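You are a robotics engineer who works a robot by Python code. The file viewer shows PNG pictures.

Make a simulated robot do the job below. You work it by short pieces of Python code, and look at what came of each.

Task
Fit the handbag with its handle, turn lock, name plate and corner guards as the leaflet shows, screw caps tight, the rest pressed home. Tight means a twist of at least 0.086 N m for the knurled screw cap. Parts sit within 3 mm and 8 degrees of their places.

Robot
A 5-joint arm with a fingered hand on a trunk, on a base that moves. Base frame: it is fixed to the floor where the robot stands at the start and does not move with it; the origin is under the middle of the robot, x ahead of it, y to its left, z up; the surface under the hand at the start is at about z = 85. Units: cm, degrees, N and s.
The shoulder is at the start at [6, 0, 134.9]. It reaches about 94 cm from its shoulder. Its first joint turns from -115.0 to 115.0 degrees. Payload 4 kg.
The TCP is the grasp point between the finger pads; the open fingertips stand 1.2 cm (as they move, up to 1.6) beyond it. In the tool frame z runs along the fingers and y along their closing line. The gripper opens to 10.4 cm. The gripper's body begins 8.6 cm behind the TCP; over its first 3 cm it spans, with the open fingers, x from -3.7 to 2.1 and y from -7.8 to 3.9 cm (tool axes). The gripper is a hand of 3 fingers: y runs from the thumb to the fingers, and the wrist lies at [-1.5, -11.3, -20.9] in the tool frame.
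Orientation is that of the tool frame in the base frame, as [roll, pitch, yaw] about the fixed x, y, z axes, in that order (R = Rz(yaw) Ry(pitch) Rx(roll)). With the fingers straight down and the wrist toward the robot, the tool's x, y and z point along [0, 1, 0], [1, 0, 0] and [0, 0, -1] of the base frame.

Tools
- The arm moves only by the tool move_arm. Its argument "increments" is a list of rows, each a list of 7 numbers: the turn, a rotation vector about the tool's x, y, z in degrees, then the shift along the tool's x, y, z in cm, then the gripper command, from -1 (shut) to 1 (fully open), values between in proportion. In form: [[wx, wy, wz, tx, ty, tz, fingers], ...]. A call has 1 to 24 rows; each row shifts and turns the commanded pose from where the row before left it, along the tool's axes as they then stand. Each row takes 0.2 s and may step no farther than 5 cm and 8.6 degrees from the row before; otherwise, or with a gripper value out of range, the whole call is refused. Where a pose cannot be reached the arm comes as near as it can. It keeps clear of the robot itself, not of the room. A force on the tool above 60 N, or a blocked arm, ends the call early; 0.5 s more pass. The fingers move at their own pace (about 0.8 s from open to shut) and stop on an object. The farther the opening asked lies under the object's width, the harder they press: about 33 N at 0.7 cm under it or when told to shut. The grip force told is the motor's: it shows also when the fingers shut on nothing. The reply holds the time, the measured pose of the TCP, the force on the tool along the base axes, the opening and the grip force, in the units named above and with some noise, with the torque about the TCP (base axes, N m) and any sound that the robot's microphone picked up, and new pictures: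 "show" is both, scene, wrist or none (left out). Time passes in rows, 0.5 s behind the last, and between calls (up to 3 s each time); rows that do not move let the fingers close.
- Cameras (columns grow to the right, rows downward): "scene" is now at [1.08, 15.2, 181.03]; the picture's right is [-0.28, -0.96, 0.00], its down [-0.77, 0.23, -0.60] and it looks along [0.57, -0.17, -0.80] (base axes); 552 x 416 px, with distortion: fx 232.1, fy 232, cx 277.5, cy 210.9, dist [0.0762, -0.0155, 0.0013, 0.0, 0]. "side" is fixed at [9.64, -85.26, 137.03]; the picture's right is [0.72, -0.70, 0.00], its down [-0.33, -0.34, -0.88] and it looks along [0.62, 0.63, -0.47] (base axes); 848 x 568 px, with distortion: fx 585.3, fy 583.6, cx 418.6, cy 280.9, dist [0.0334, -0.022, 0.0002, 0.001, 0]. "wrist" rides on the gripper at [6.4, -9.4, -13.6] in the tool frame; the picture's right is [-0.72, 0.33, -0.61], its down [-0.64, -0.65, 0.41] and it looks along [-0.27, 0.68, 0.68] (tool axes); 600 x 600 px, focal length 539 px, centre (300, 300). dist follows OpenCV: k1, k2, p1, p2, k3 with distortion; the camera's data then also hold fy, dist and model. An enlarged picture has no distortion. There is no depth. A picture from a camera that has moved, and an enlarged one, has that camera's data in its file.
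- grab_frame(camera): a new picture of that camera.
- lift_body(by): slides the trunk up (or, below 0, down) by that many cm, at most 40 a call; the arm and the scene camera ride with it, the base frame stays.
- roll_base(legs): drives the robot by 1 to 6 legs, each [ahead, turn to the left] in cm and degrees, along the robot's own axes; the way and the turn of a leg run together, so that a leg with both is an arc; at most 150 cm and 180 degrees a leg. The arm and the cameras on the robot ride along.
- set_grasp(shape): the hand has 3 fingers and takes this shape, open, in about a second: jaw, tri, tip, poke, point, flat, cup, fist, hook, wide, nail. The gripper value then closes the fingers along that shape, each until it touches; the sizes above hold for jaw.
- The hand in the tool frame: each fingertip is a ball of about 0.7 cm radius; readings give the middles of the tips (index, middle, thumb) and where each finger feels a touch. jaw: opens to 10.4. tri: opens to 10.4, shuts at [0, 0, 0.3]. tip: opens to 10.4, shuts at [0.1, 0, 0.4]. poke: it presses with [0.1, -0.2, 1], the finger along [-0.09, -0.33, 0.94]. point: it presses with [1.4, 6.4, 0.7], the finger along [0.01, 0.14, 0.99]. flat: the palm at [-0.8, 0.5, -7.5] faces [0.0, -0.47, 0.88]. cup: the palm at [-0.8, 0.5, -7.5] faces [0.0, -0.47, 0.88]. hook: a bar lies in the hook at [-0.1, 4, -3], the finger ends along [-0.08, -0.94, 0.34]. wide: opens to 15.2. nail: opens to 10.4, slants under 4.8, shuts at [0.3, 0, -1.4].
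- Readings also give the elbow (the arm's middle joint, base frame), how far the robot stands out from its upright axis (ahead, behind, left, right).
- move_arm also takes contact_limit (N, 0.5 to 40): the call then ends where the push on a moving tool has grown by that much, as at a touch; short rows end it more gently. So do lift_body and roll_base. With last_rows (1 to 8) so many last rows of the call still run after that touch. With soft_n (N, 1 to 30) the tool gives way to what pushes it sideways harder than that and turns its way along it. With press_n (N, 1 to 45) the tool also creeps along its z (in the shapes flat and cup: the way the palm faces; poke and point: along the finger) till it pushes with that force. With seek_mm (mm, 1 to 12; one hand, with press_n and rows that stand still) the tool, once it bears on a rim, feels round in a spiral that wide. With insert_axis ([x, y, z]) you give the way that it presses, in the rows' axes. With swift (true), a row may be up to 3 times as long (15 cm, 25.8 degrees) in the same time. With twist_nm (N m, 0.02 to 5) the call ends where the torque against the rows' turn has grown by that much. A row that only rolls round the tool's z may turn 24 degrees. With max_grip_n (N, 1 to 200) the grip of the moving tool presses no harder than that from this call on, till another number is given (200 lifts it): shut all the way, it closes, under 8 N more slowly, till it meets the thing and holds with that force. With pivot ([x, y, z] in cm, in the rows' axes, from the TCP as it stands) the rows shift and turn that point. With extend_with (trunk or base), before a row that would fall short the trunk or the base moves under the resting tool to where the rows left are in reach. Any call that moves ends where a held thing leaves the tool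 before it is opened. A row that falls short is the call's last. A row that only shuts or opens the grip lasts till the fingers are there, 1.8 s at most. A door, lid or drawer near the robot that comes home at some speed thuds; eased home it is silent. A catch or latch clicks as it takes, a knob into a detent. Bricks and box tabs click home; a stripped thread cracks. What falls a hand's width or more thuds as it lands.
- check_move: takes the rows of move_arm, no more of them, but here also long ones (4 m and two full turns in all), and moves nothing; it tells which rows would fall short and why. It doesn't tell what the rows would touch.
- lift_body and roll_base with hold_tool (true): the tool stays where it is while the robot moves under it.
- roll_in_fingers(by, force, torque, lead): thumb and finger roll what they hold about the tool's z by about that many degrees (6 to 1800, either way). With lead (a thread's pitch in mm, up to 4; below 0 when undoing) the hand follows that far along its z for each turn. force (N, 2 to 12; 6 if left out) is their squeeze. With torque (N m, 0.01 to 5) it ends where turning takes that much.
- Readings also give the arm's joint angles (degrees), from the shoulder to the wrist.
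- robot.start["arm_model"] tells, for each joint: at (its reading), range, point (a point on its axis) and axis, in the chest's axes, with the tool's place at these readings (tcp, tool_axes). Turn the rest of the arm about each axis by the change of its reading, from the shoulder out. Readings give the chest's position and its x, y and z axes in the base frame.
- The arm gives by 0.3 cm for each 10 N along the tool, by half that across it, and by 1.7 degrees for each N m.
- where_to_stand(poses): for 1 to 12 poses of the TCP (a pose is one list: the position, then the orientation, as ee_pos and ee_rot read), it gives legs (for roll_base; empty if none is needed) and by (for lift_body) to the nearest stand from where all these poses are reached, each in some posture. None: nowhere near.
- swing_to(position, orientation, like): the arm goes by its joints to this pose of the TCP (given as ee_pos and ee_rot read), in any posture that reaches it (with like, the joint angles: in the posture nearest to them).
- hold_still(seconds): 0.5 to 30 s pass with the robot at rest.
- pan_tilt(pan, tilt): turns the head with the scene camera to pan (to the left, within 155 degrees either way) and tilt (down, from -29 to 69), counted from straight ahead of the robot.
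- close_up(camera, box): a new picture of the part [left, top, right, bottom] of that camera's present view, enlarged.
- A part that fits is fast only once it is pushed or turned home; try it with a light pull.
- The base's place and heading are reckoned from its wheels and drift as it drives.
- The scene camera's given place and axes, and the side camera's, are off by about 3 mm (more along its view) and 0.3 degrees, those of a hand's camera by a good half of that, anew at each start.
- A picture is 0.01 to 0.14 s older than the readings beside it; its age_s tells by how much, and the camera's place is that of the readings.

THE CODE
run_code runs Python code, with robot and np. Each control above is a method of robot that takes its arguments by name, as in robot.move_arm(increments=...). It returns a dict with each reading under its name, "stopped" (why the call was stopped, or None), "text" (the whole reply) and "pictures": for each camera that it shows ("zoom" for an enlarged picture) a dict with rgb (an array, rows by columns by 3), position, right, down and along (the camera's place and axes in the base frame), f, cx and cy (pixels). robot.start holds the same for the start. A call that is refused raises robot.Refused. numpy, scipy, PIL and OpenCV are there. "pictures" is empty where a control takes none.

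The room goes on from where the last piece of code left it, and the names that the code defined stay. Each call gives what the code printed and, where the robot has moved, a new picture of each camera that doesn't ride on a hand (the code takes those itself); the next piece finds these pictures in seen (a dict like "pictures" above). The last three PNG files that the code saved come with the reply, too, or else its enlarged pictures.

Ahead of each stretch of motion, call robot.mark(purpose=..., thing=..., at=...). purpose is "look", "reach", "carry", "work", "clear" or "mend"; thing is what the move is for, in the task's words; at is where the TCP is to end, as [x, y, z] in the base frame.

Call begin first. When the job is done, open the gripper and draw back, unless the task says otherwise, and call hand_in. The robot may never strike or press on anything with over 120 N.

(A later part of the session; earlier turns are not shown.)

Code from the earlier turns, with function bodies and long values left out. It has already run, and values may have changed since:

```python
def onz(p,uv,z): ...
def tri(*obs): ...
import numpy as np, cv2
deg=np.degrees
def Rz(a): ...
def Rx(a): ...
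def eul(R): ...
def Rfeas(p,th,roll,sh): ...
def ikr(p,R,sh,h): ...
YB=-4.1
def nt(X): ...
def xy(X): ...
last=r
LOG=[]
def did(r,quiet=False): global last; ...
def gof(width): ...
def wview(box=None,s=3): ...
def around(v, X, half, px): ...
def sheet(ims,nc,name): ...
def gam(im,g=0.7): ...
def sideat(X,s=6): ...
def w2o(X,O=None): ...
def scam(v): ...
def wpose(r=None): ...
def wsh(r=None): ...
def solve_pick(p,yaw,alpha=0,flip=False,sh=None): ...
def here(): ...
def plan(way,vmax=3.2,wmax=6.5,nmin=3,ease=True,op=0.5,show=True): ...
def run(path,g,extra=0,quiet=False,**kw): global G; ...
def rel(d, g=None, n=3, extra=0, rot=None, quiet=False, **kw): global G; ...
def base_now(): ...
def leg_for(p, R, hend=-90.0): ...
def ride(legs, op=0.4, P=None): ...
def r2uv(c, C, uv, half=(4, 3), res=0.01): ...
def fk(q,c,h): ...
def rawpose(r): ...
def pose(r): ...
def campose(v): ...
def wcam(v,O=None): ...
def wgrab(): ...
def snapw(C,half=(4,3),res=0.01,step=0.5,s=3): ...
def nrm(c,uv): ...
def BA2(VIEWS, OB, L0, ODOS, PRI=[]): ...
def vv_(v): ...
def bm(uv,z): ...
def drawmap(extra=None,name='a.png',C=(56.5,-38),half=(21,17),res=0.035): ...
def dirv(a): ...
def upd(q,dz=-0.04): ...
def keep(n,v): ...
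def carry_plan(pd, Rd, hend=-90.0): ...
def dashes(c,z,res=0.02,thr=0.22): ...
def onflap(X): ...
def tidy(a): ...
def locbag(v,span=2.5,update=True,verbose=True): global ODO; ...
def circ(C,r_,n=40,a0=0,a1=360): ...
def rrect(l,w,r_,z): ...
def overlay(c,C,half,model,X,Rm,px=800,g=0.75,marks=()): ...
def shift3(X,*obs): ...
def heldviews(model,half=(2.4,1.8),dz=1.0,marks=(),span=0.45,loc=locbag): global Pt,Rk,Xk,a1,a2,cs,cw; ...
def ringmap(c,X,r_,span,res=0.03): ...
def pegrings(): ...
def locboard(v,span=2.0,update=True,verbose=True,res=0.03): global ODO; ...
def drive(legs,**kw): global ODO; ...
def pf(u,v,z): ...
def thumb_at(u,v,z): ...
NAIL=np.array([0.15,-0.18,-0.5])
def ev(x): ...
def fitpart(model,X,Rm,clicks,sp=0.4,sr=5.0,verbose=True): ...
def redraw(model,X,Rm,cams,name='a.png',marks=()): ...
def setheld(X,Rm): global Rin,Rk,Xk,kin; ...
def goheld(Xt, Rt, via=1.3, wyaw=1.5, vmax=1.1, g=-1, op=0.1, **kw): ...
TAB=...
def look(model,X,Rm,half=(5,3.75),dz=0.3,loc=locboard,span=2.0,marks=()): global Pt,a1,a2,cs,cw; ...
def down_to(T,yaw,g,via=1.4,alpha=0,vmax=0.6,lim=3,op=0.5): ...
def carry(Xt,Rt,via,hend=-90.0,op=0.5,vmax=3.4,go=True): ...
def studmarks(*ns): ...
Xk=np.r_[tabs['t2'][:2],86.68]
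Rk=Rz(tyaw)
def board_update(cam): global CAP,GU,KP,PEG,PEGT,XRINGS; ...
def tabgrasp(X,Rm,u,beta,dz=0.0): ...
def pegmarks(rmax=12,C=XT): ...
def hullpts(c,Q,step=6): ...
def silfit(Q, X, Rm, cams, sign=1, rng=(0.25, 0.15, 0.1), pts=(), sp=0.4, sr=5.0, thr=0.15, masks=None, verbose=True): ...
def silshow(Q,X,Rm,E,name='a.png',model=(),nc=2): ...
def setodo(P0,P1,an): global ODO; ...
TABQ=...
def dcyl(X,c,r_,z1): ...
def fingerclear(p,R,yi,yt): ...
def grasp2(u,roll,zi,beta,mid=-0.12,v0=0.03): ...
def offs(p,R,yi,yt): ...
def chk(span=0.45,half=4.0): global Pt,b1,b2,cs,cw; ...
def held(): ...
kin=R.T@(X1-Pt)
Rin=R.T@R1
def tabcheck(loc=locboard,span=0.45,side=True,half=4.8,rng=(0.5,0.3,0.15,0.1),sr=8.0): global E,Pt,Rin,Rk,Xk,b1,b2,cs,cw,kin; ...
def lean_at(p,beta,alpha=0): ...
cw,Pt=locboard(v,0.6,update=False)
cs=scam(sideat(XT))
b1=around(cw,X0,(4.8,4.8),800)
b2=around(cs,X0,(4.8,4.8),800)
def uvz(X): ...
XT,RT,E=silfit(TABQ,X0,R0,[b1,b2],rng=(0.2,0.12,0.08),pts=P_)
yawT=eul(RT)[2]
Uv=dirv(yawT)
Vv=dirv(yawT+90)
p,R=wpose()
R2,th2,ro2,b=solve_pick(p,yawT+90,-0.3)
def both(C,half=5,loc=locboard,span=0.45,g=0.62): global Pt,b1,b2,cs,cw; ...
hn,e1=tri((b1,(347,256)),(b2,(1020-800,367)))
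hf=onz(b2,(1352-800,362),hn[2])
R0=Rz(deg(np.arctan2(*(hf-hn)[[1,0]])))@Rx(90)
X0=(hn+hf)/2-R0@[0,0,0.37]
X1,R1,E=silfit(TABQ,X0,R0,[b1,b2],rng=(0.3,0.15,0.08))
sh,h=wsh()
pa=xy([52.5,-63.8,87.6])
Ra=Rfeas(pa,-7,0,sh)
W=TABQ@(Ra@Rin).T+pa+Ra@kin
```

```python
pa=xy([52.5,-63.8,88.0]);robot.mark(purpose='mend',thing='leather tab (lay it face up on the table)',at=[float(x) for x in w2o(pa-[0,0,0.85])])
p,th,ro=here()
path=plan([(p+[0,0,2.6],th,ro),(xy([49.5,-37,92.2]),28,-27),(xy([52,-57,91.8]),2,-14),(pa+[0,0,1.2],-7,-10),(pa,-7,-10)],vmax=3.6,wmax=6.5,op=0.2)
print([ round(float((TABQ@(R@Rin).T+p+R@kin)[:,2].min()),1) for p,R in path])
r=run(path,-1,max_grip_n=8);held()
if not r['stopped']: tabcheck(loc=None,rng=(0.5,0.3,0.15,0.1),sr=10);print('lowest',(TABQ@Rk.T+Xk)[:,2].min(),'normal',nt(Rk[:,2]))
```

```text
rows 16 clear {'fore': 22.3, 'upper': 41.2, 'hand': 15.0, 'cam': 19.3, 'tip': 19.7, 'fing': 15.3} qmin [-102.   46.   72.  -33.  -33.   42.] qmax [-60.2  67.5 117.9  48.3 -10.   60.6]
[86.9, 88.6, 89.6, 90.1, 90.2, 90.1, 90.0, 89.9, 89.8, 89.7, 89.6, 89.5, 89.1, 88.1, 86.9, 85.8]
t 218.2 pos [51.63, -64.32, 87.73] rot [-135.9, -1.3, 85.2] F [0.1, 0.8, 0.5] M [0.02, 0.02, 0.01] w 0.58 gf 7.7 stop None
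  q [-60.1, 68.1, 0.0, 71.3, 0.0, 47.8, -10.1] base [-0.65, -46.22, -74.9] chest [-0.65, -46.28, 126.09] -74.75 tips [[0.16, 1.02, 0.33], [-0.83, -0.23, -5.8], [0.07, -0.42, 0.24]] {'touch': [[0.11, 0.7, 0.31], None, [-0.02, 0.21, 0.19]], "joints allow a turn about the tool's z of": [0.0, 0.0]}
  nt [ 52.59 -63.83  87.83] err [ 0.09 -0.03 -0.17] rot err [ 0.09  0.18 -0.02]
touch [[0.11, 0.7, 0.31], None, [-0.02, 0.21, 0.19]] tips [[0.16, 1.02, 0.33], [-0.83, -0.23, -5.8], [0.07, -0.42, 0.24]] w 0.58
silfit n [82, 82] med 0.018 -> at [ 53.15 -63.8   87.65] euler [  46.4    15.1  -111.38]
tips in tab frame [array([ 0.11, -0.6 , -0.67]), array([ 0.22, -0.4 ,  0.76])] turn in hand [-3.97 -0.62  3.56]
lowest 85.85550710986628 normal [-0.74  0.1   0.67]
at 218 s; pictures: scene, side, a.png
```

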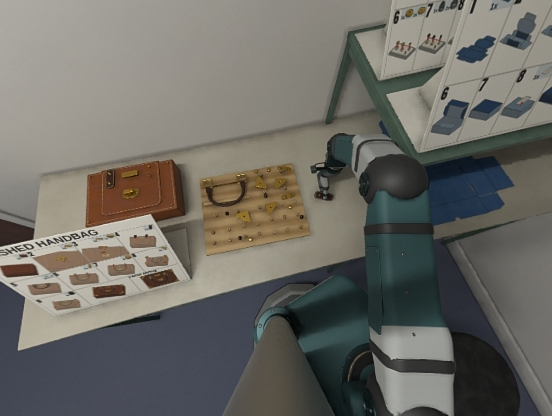

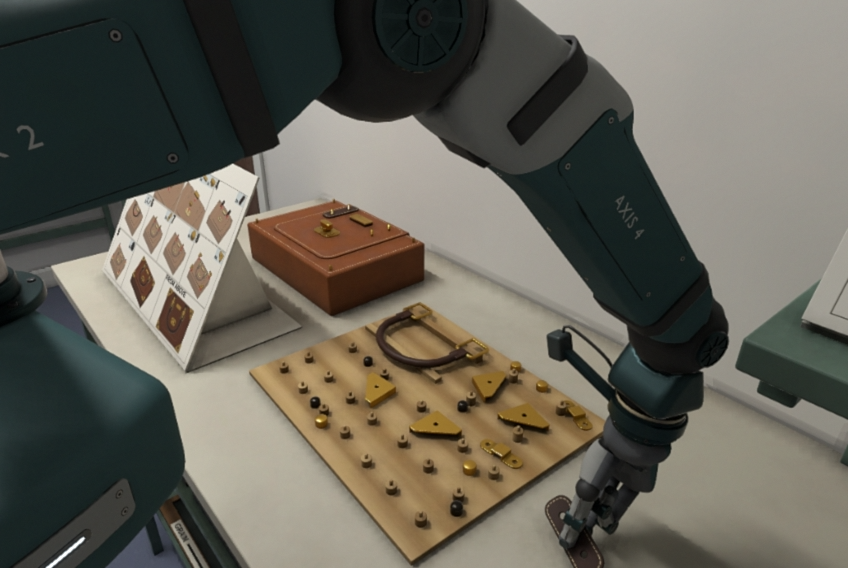

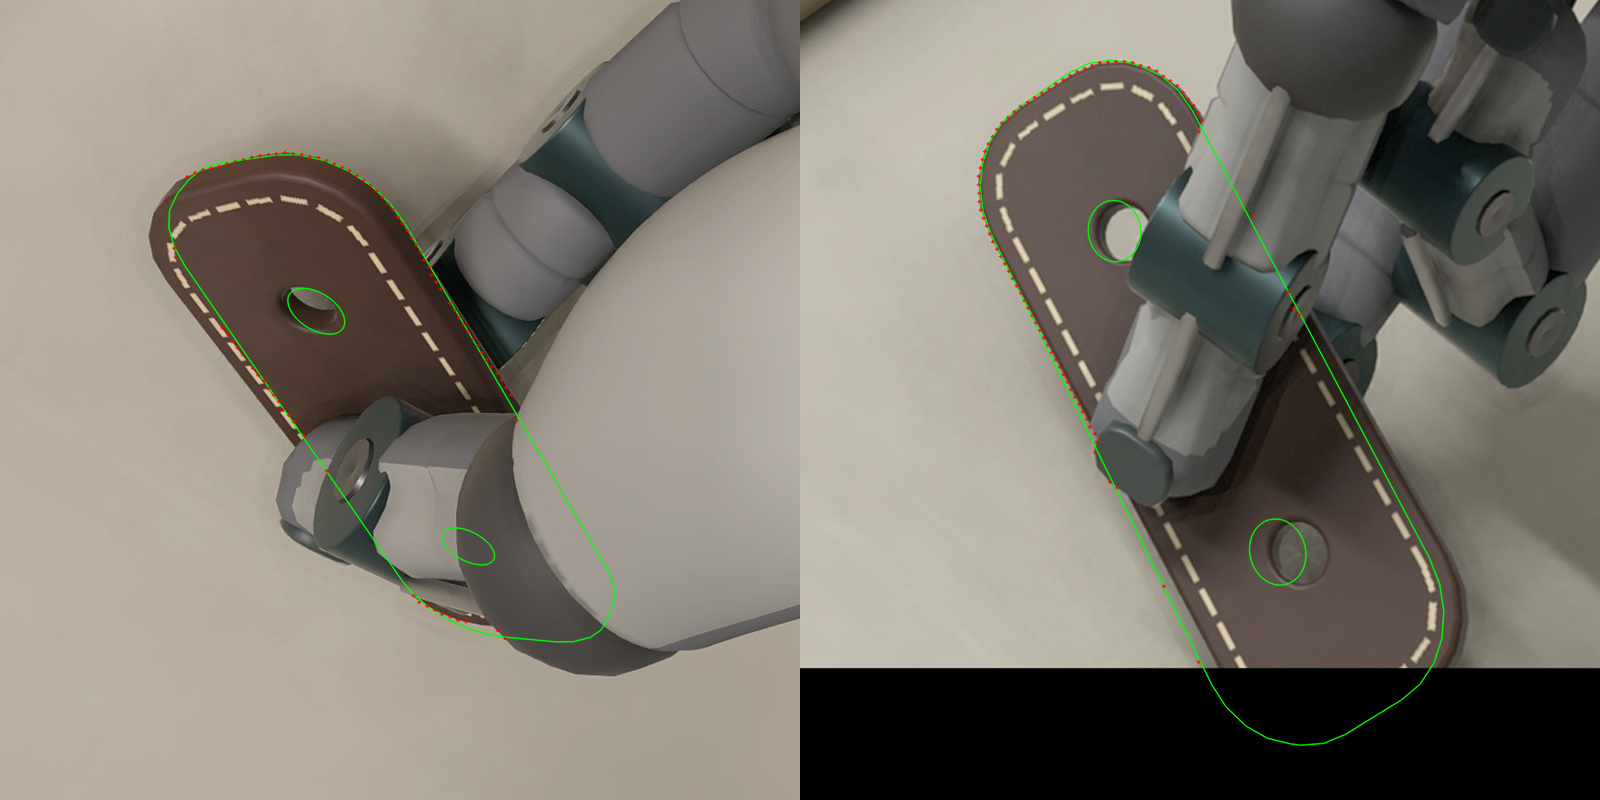

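```python
r=rel([0,0,-0.85],n=4,contact_limit=1.5);held()
p,th,ro=here();sh,h=wsh();R=wpose()[1];out=R[:,1]*[1,1,0];out/=np.linalg.norm(out)
pts=[p+[0,0,0.4],p+0.7*out+[0,0,0.68],p+2.3*out+[0,0,0.72],p+4.0*out+[0,0,0.9]]
path=[(q,Rfeas(q,th,ro,sh)) for q in pts]
robot.mark(purpose='clear',thing='leather tab',at=[float(x) for x in w2o(pts[-1])])
r=run(path,[gof(1.3),gof(2.2),gof(2.3),gof(2.3)]);both(xy([52,-63.8,85.5]),6,loc=None)
```

```text
t 219.5 pos [51.53, -64.32, 87.03] rot [-136.1, -1.2, 85.4] F [0.2, 0.8, -0.6] M [0.0, 0.01, -0.03] w 0.58 gf 7.9 stop None
  q [-60.2, 69.0, 0.0, 70.9, 0.0, 47.2, -10.1] base [-0.65, -46.23, -74.9] chest [-0.66, -46.28, 126.09] -74.75 tips [[0.16, 1.02, 0.33], [-0.83, -0.23, -5.8], [0.07, -0.42, 0.24]] {'touch': [[0.08, 0.62, 0.31], None, [0.04, 0.19, 0.23]], "joints allow a turn about the tool's z of": [0.0, 0.0]}
  nt [ 52.53 -63.79  87.1 ] stop None
touch [[0.08, 0.62, 0.31], None, [0.04, 0.19, 0.23]] tips [[0.16, 1.02, 0.33], [-0.83, -0.23, -5.8], [0.07, -0.42, 0.24]] w 0.58
t 220.8 pos [55.28, -64.49, 87.84] rot [-135.9, -1.3, 85.9] F [0.0, -0.6, -0.7] M [-0.01, -0.01, 0.01] w 2.61 gf 0.0 stop None
  q [-60.9, 74.1, 0.0, 57.7, 0.0, 55.3, -9.8] base [-0.65, -46.23, -75.0] chest [-0.66, -46.28, 126.09] -74.75 tips [[0.0, 2.17, 0.36], [-0.82, -0.39, -5.1], [0.0, -1.75, 0.28]] {"joints allow a turn about the tool's z of": [0.0, 0.0]}
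  nt [ 56.36 -63.99  87.95] err [-0.16  0.01 -0.05] rot err [ 0.02  0.08 -0.35]
at 221 s; pictures: scene, side, a.png
```

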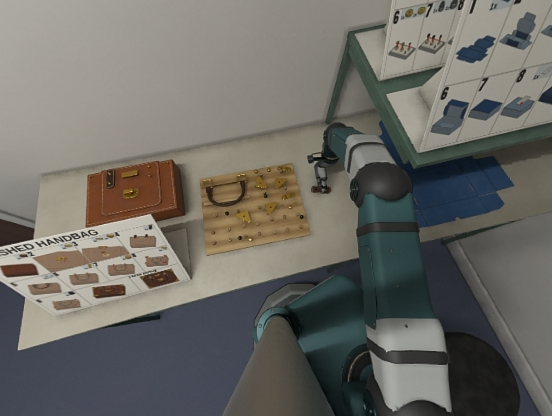

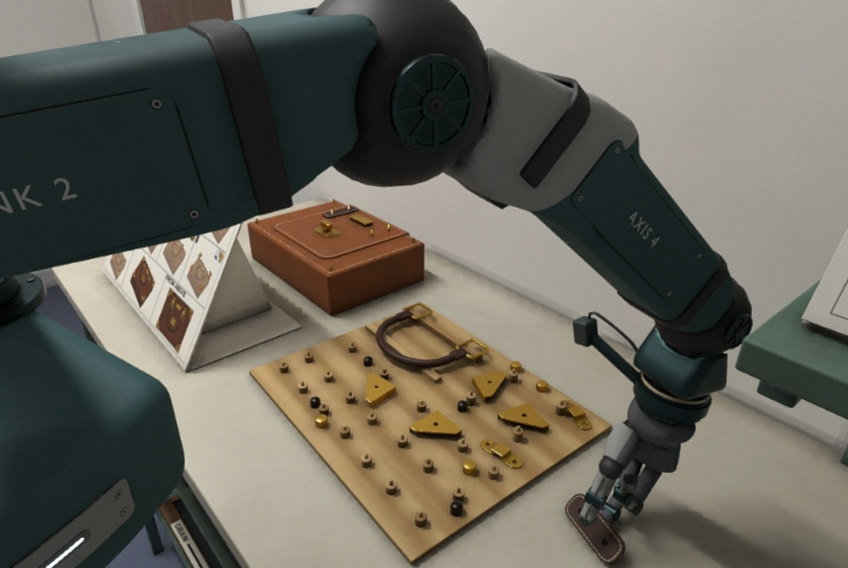

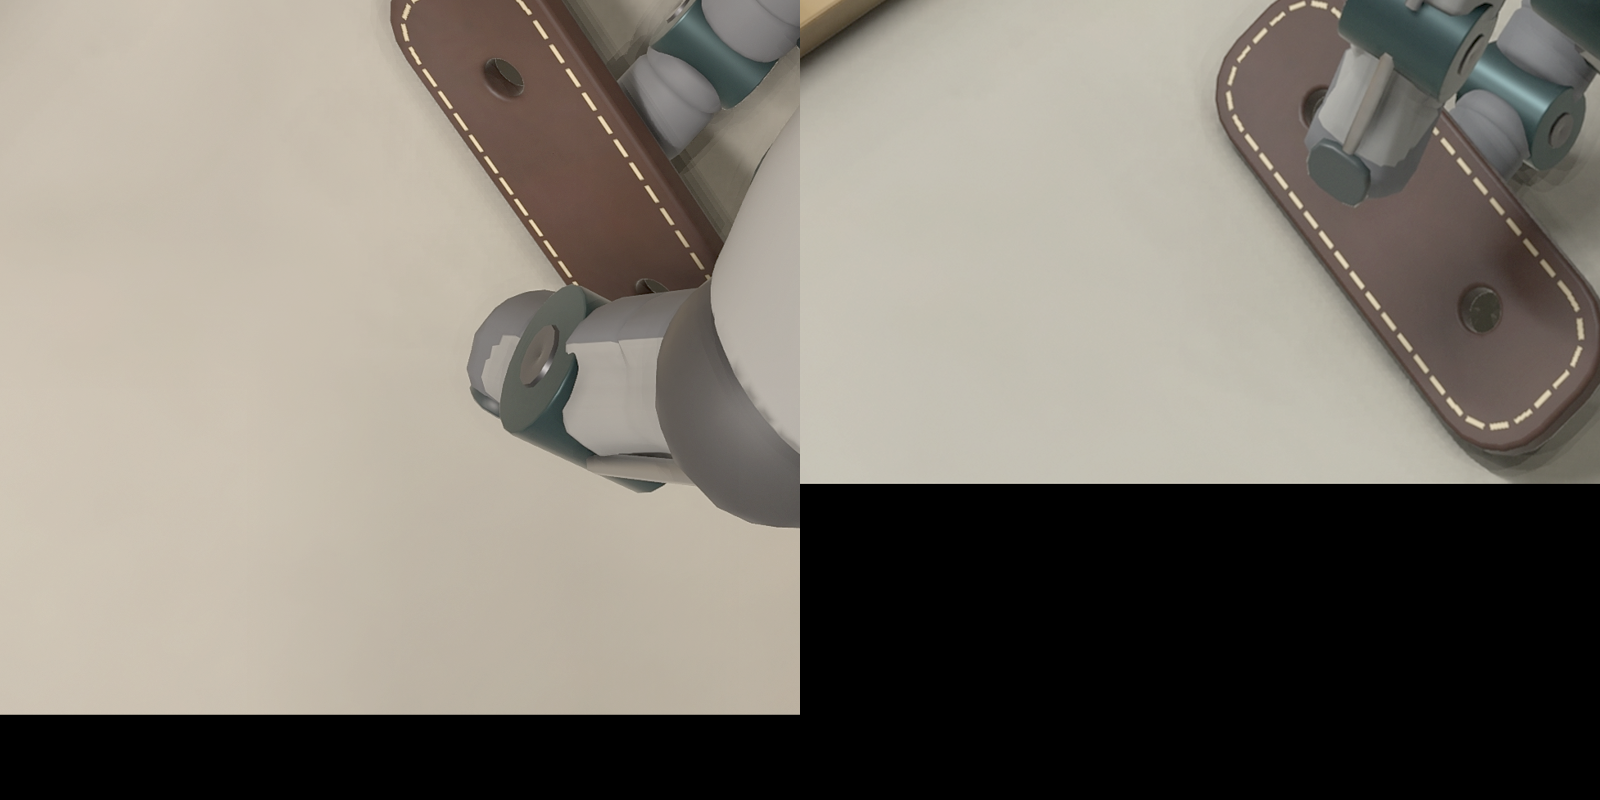

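```python
p,R=wpose();C0=p+R@np.array([0,1.2,1.0]);b1=around(cw,C0,(5,5),800);cs=scam(sideat(C0));b2=around(cs,C0,(5,5),800);sheet([gam(b1['rgb'],.62),gam(b2['rgb'],.62)],2,'a.png')
```

```text
at 221 s; pictures: a.png
```

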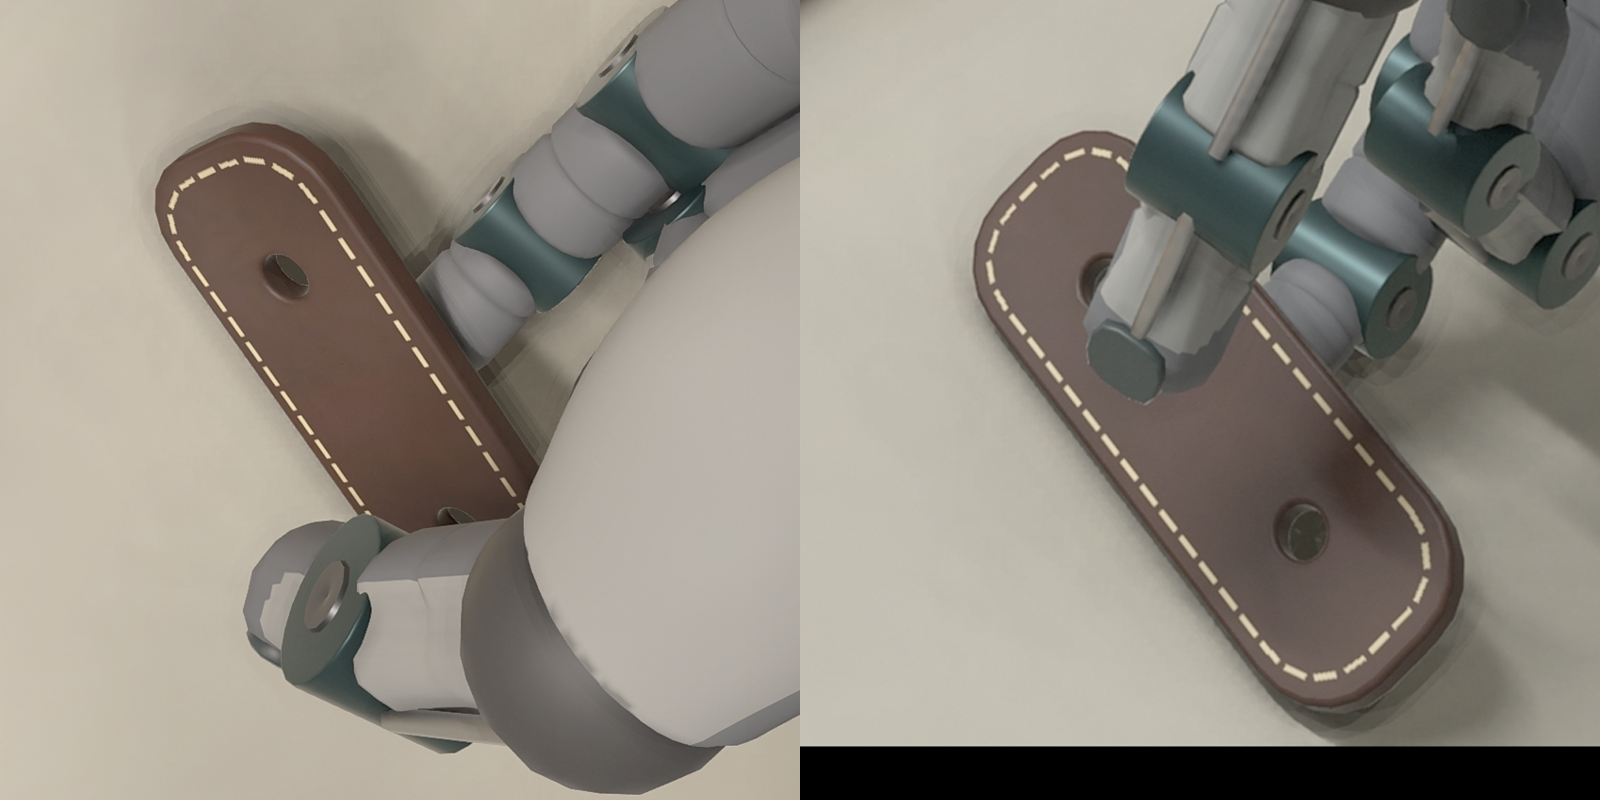

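```python
P_=[(b1,np.array([-2,0,.37]),(286,276)),(b2,np.array([-2,0,.37]),(304,283)),(b2,np.array([2,0,.37]),(502,531)),(b1,np.array([2,0,.37]),(458,527))]
hn,e1=tri((b1,(286,276)),(b2,(304,283)));hf=onz(b2,(502,531),hn[2]);print(nt(hn),nt(hf),e1)
R0=Rz(deg(np.arctan2(*(hf-hn)[[1,0]])))@Rx(40);X0=(hn+hf)/2-R0@[0,0,0.37]
X1,R1,E=silfit(TABQ,X0,R0,[b1,b2],rng=(0.3,0.15,0.08),pts=P_,sr=12);silshow(TABQ,X1,R1,E,'a.png',model=TAB[2:4])
print('lowest',(TABQ@R1.T+X1)[:,2].min())
for f in (last['fingertips'][0],last['fingertips'][2]):
    q=p+R@(np.array(f)+[0,0,0.2]);print(nt(q),R1.T@(q-X1))
print('az',ikr(p,R,sh,h)['az']-YB)
```

```text
[ 57.03 -61.98  86.37] [ 55.9  -65.89  86.37] [0.14648785500116143, 0.14648785500116515]
silfit n [57, 97] med 0.018 -> at [ 56.67 -63.98  86.08] euler [  40.07   -0.04 -106.08]
lowest 85.14833396830672
[ 57.53 -64.03  86.04] [-0.19  0.62 -0.57]
[ 54.77 -63.91  88.82] [0.46 0.35 3.29]
az -13.476054805550168
at 221 s; pictures: a.png
```

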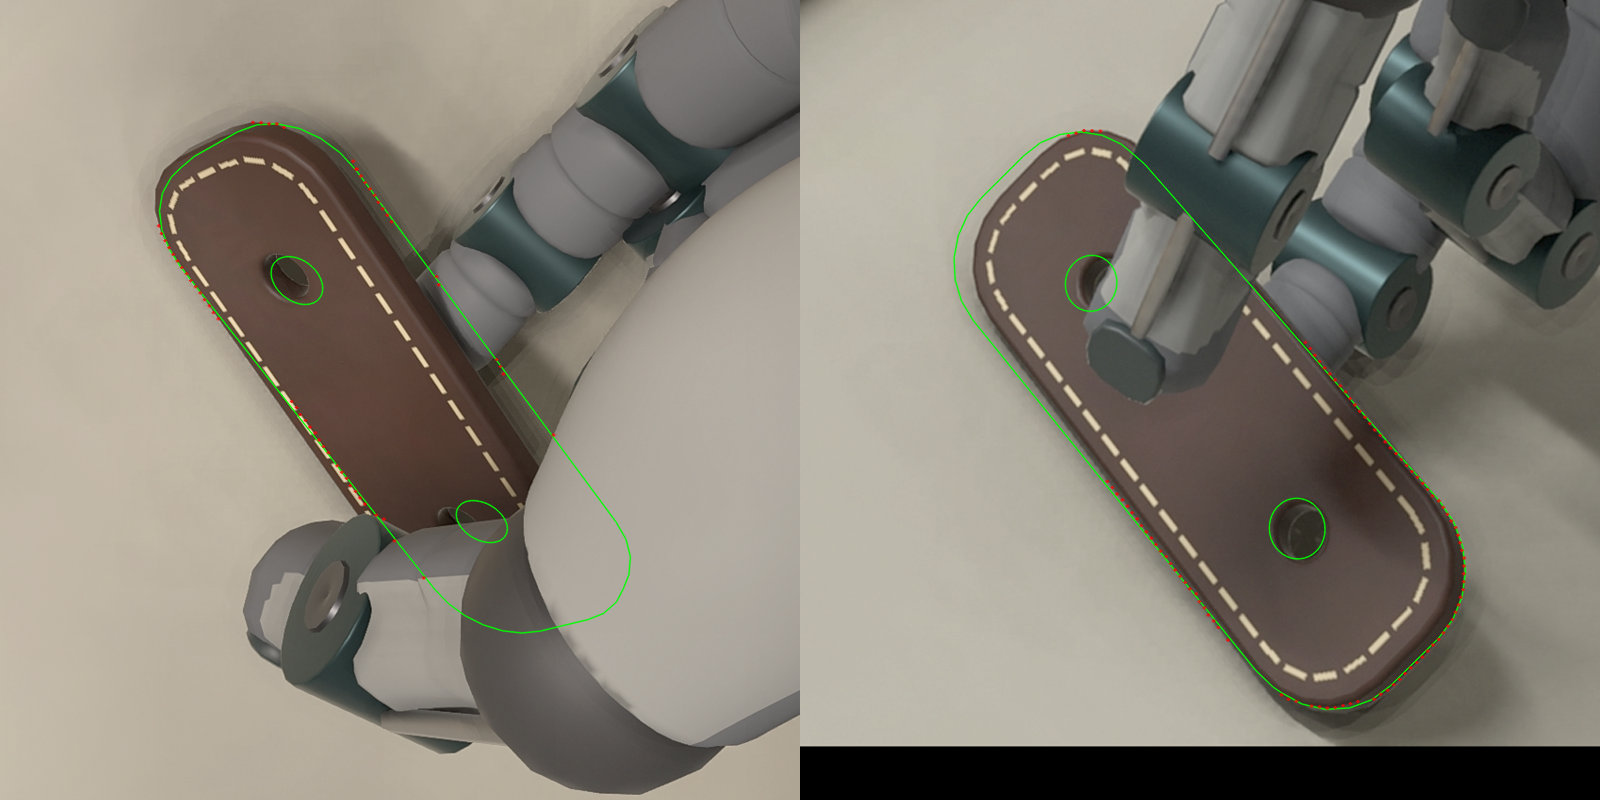

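```python
p,th,ro=here();R=wpose()[1];I0=p+R@np.array([0,2.1,0.55]);out=dirv(YB-16)
n=9;path=[];gs=[]
for i in range(1,n+1):
    u=i/n;w=2.4+1.8*u;I=I0+out*3.6*u+[0,0,0.85*min(1,u*1.6)];t_=th+(37-th)*u;r_=ro*(1-u)
    q=p
    for _ in range(4): Rq=Rfeas(q,t_,r_,sh);q=I-Rq@np.array([0,0.85+w/2,0.55])
    path.append((q,Rfeas(q,t_,r_,sh)));gs.append(gof(w))
print([nt(q).round(1).tolist() for q,_ in path])
robot.mark(purpose='clear',thing='leather tab',at=[float(x) for x in w2o(path[-1][0])])
r=run(path,gs);both(xy([57.5,-64,85.5]),6,loc=None)
```

```text
[[56.6, -64.0, 88.0], [56.7, -64.1, 88.1], [56.9, -64.1, 88.2], [57.1, -64.1, 88.2], [57.2, -64.2, 88.2], [57.4, -64.2, 88.2], [57.6, -64.2, 88.0], [57.8, -64.3, 87.7], [58.1, -64.3, 87.5]]
t 223.3 pos [57.22, -64.84, 87.44] rot [-179.9, 0.0, 75.8] F [0.4, -0.1, 0.6] M [0.03, -0.01, 0.02] w 4.11 gf 0.0 stop None
  q [-60.5, 58.6, 0.0, 101.7, 0.0, -17.2, 0.0] base [-0.65, -46.23, -74.9] chest [-0.66, -46.28, 126.09] -74.75 tips [[0.04, 2.76, 0.3], [-0.96, -0.35, -4.62], [-0.04, -2.98, 0.27]] {"joints allow a turn about the tool's z of": [0.0, 0.0]}
  nt [ 58.2  -64.25  87.48] err [ 0.11  0.05 -0.01] rot err [0.03 0.09 0.11]
at 223 s; pictures: scene, side, a.png
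```

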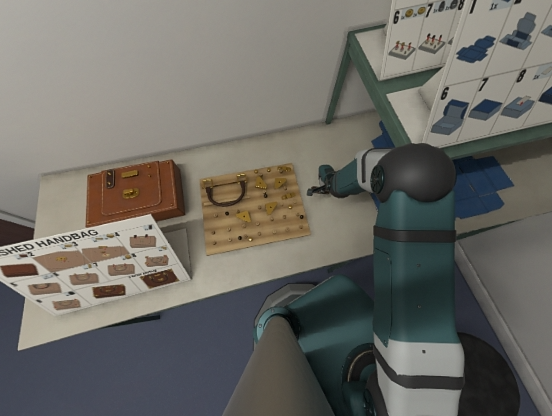

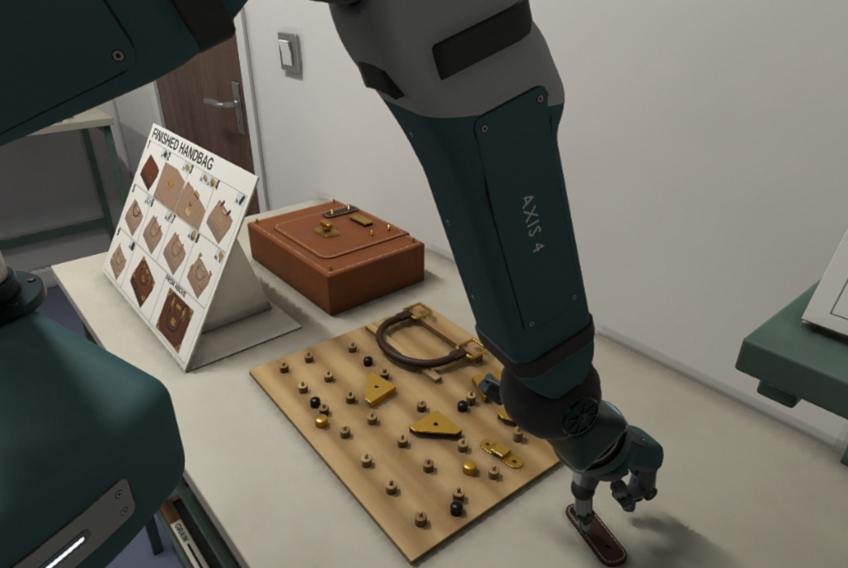

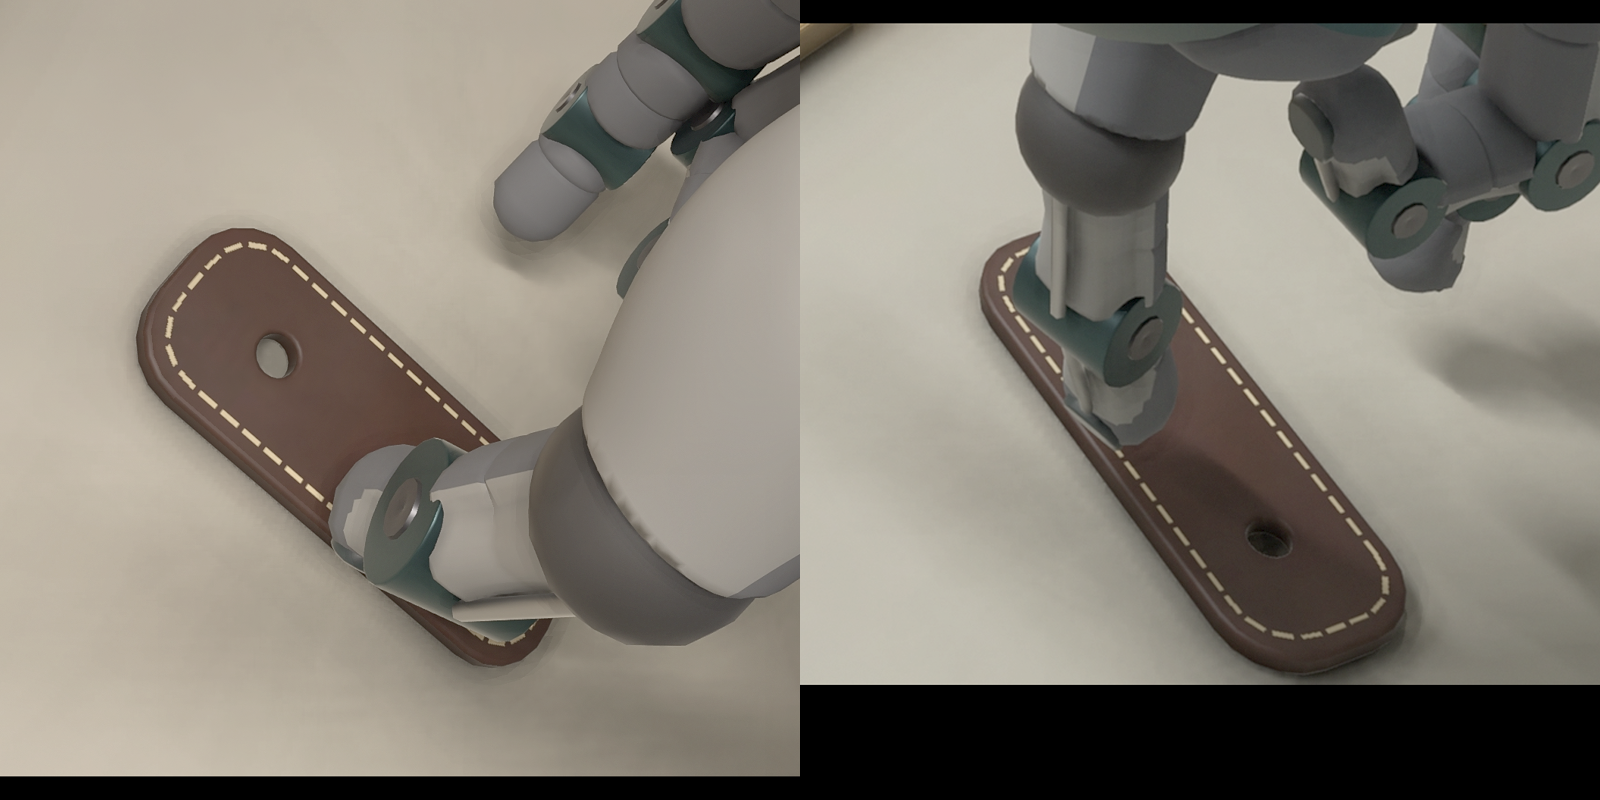

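```python
hn=onz(b1,(279,355),85.38);R0=Rz(YB-106);X0=hn-R0@[-2,0,0.38]
XT,RT,E=silfit(TABQ,X0,R0,[b1],rng=(0.3,0.15,0.08),sp=np.array([.5,.5,.1]),sr=np.array([.1,.1,8]),thr=0.3);silshow(TABQ,XT,RT,E,'b.png',model=TAB[2:4])
print([ (r['time_s'],nt(pose(r)[0]).round(2),r['gripper_width'],r['grasp_force'],r['force'],r.get('touch'),(r['stopped'] or '')[:30]) for r in LOG if 117<r['time_s']<146])
print(NAIL, solve_pick(XT+[0,0,1],eul(RT)[2]+90)[1:])
```

```text
silfit n [111] med 0.013 -> at [ 56.85 -63.89  84.95] euler [  -0.02   -0.01 -107.89]
[(117.8, array([ 48.  , -47.13,  90.21]), 9.96, 0.0, [0.3, 0.1, 0.5], None, ''), (119.3, array([ 48.02, -47.  ,  89.7 ]), 3.45, 0.1, [0.1, -0.6, 0.3], None, ''), (121.4, array([ 48.08, -46.79,  85.7 ]), 2.8, 0.0, [0.2, 0.4, -0.1], None, ''), (122.9, array([ 48.09, -46.81,  85.27]), 2.77, 0.0, [0.2, -0.1, 1.5], [[0.6, 1.59, -0.69], None, None], 'stopped in row 5: the force on'), (124.7, array([ 48.1 , -46.78,  85.28]), 1.58, 4.8, [0.6, 0.3, 4.1], [[0.27, 1.0, -1.04], None, [0.12, -1.05, -1.22]], ''), (126.1, array([ 48.06, -46.74,  88.31]), 1.59, 2.8, [-0.1, 0.2, -0.5], [[0.31, 0.85, -1.31], None, [0.17, -1.08, -1.19]], ''), (130.4, array([ 59.24, -48.62,  98.13]), 1.59, 3.3, [-0.3, 0.0, -0.2], [[0.31, 0.85, -1.27], None, [0.31, -1.11, -1.28]], ''), (134.7, array([ 76.74, -61.75,  98.04]), 1.59, 2.6, [0.3, 0.2, -1.2], [[0.25, 0.88, -1.31], None, [0.31, -1.04, -1.17]], ''), (138.8, array([74.67,  6.64, 98.04]), 1.59, 2.8, [0.4, -0.1, -0.8], [[0.32, 0.91, -1.27], None, [0.32, -1.08, -1.29]], ''), (140.5, array([75.58,  7.28, 93.7 ]), 1.59, 3.0, [-0.2, 0.3, -1.3], [[0.31, 0.95, -1.3], None, [0.36, -1.12, -1.18]], ''), (141.1, array([75.43,  7.42, 93.58]), 1.59, 2.9, [0.1, 0.5, -0.3], [[0.29, 0.9, -1.29], None, [0.27, -1.1, -1.28]], ''),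 (143.5, array([75.51,  7.47, 92.96]), 1.6, 2.8, [0.0, 1.7, 1.3], [[0.18, 0.89, -1.29], None, [0.21, -1.1, -1.17]], 'stopped in row 8: the force on'), (144.9, array([75.45,  7.49, 93.03]), 2.74, 0.1, [-0.2, 0.1, 0.2], None, '')]
[ 0.15 -0.18 -0.5 ] (np.float64(37.09114168208592), 4.6608197007561, -2.808537624630018)
at 223 s; pictures: b.png
```

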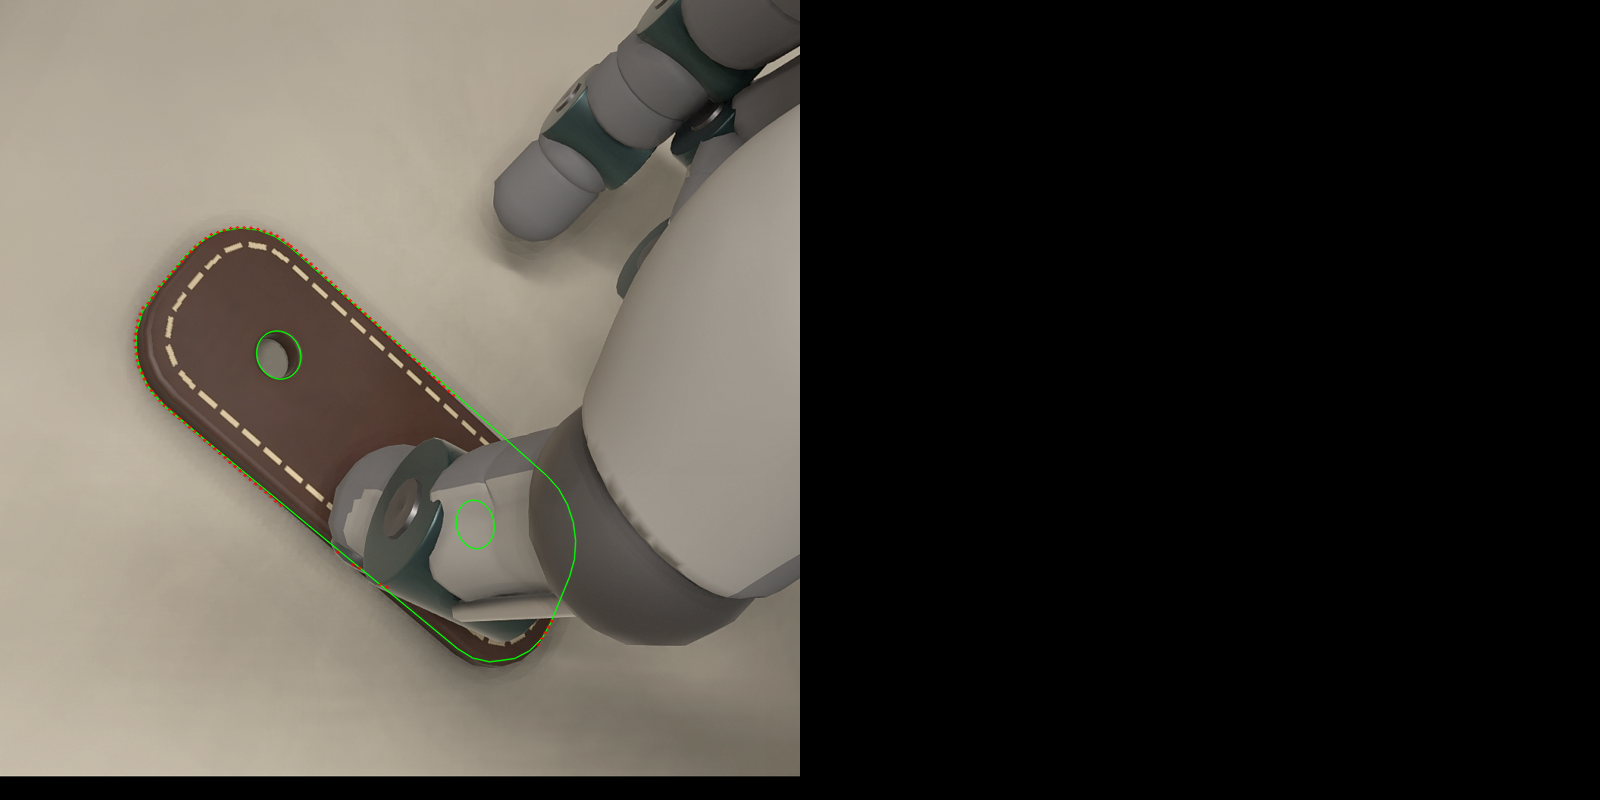

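```python
robot.mark(purpose='reach',thing='leather tab',at=[float(x) for x in w2o(XT+[0,0,-0.3])])
did(robot.set_grasp(shape='nail'),True);G=1
yawT=eul(RT)[2]-0.5;R,th,ro,b=solve_pick(XT,yawT+90);pG=np.r_[XT[:2],85.0]-R@np.array([0.25,-0.1,-0.35])
p=wpose()[0];path=[(q,Rfeas(q,th,ro*u,sh)) for q,u in ((p+(pG-p)*[.3,.3,0],.3),(p+(pG-p)*[.65,.65,0],.65),(p+(pG-p)*[.9,.9,.03],.9),(pG+[0,0,2.4],1),(pG+[0,0,1.7],1),(pG+[0,0,1.1],1),(pG+[0,0,0.8],1))]
r=run(path,gof(4.0),extra=1,contact_limit=3);both(XT+[0,0,0.5],5,loc=None)
XT,RT,E=silfit(TABQ,XT,RT,[b1],rng=(0.2,0.1),sp=np.array([.5,.5,.1]),sr=np.array([.1,.1,8]),thr=0.3);silshow(TABQ,XT,RT,E,'b.png',model=TAB[2:4])
p,R=wpose();print([(RT.T@(p+R@np.array(f)-XT)).round(2) for f in (last['fingertips'][0],last['fingertips'][2])])
```

```text
t 226.2 pos [56.0, -64.64, 85.51] rot [179.8, -3.1, 71.1] F [-0.1, -0.1, -0.3] M [0.01, 0.0, -0.01] w 4.03 gf 0.0 stop None
  q [-59.9, 60.7, 0.0, 103.2, 0.0, -21.2, 5.2] base [-0.65, -46.23, -74.9] chest [-0.65, -46.28, 126.09] -74.75 tips [[0.07, 2.64, -1.4], [-0.96, -0.35, -4.62], [0.21, -2.91, -1.51]] {"joints allow a turn about the tool's z of": [0.0, 0.0]}
  nt [ 56.95 -64.14  85.58] err [0.08 0.   0.14] rot err [-0.11 -0.17  0.02]
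silfit n [125] med 0.012 -> at [ 56.97 -63.96  84.79] euler [  -0.02   -0.01 -108.68]
[array([0.18, 2.68, 2.2 ]), array([ 0.05, -2.87,  2.3 ])]
at 226 s; pictures: scene, side, a.png, b.png
```

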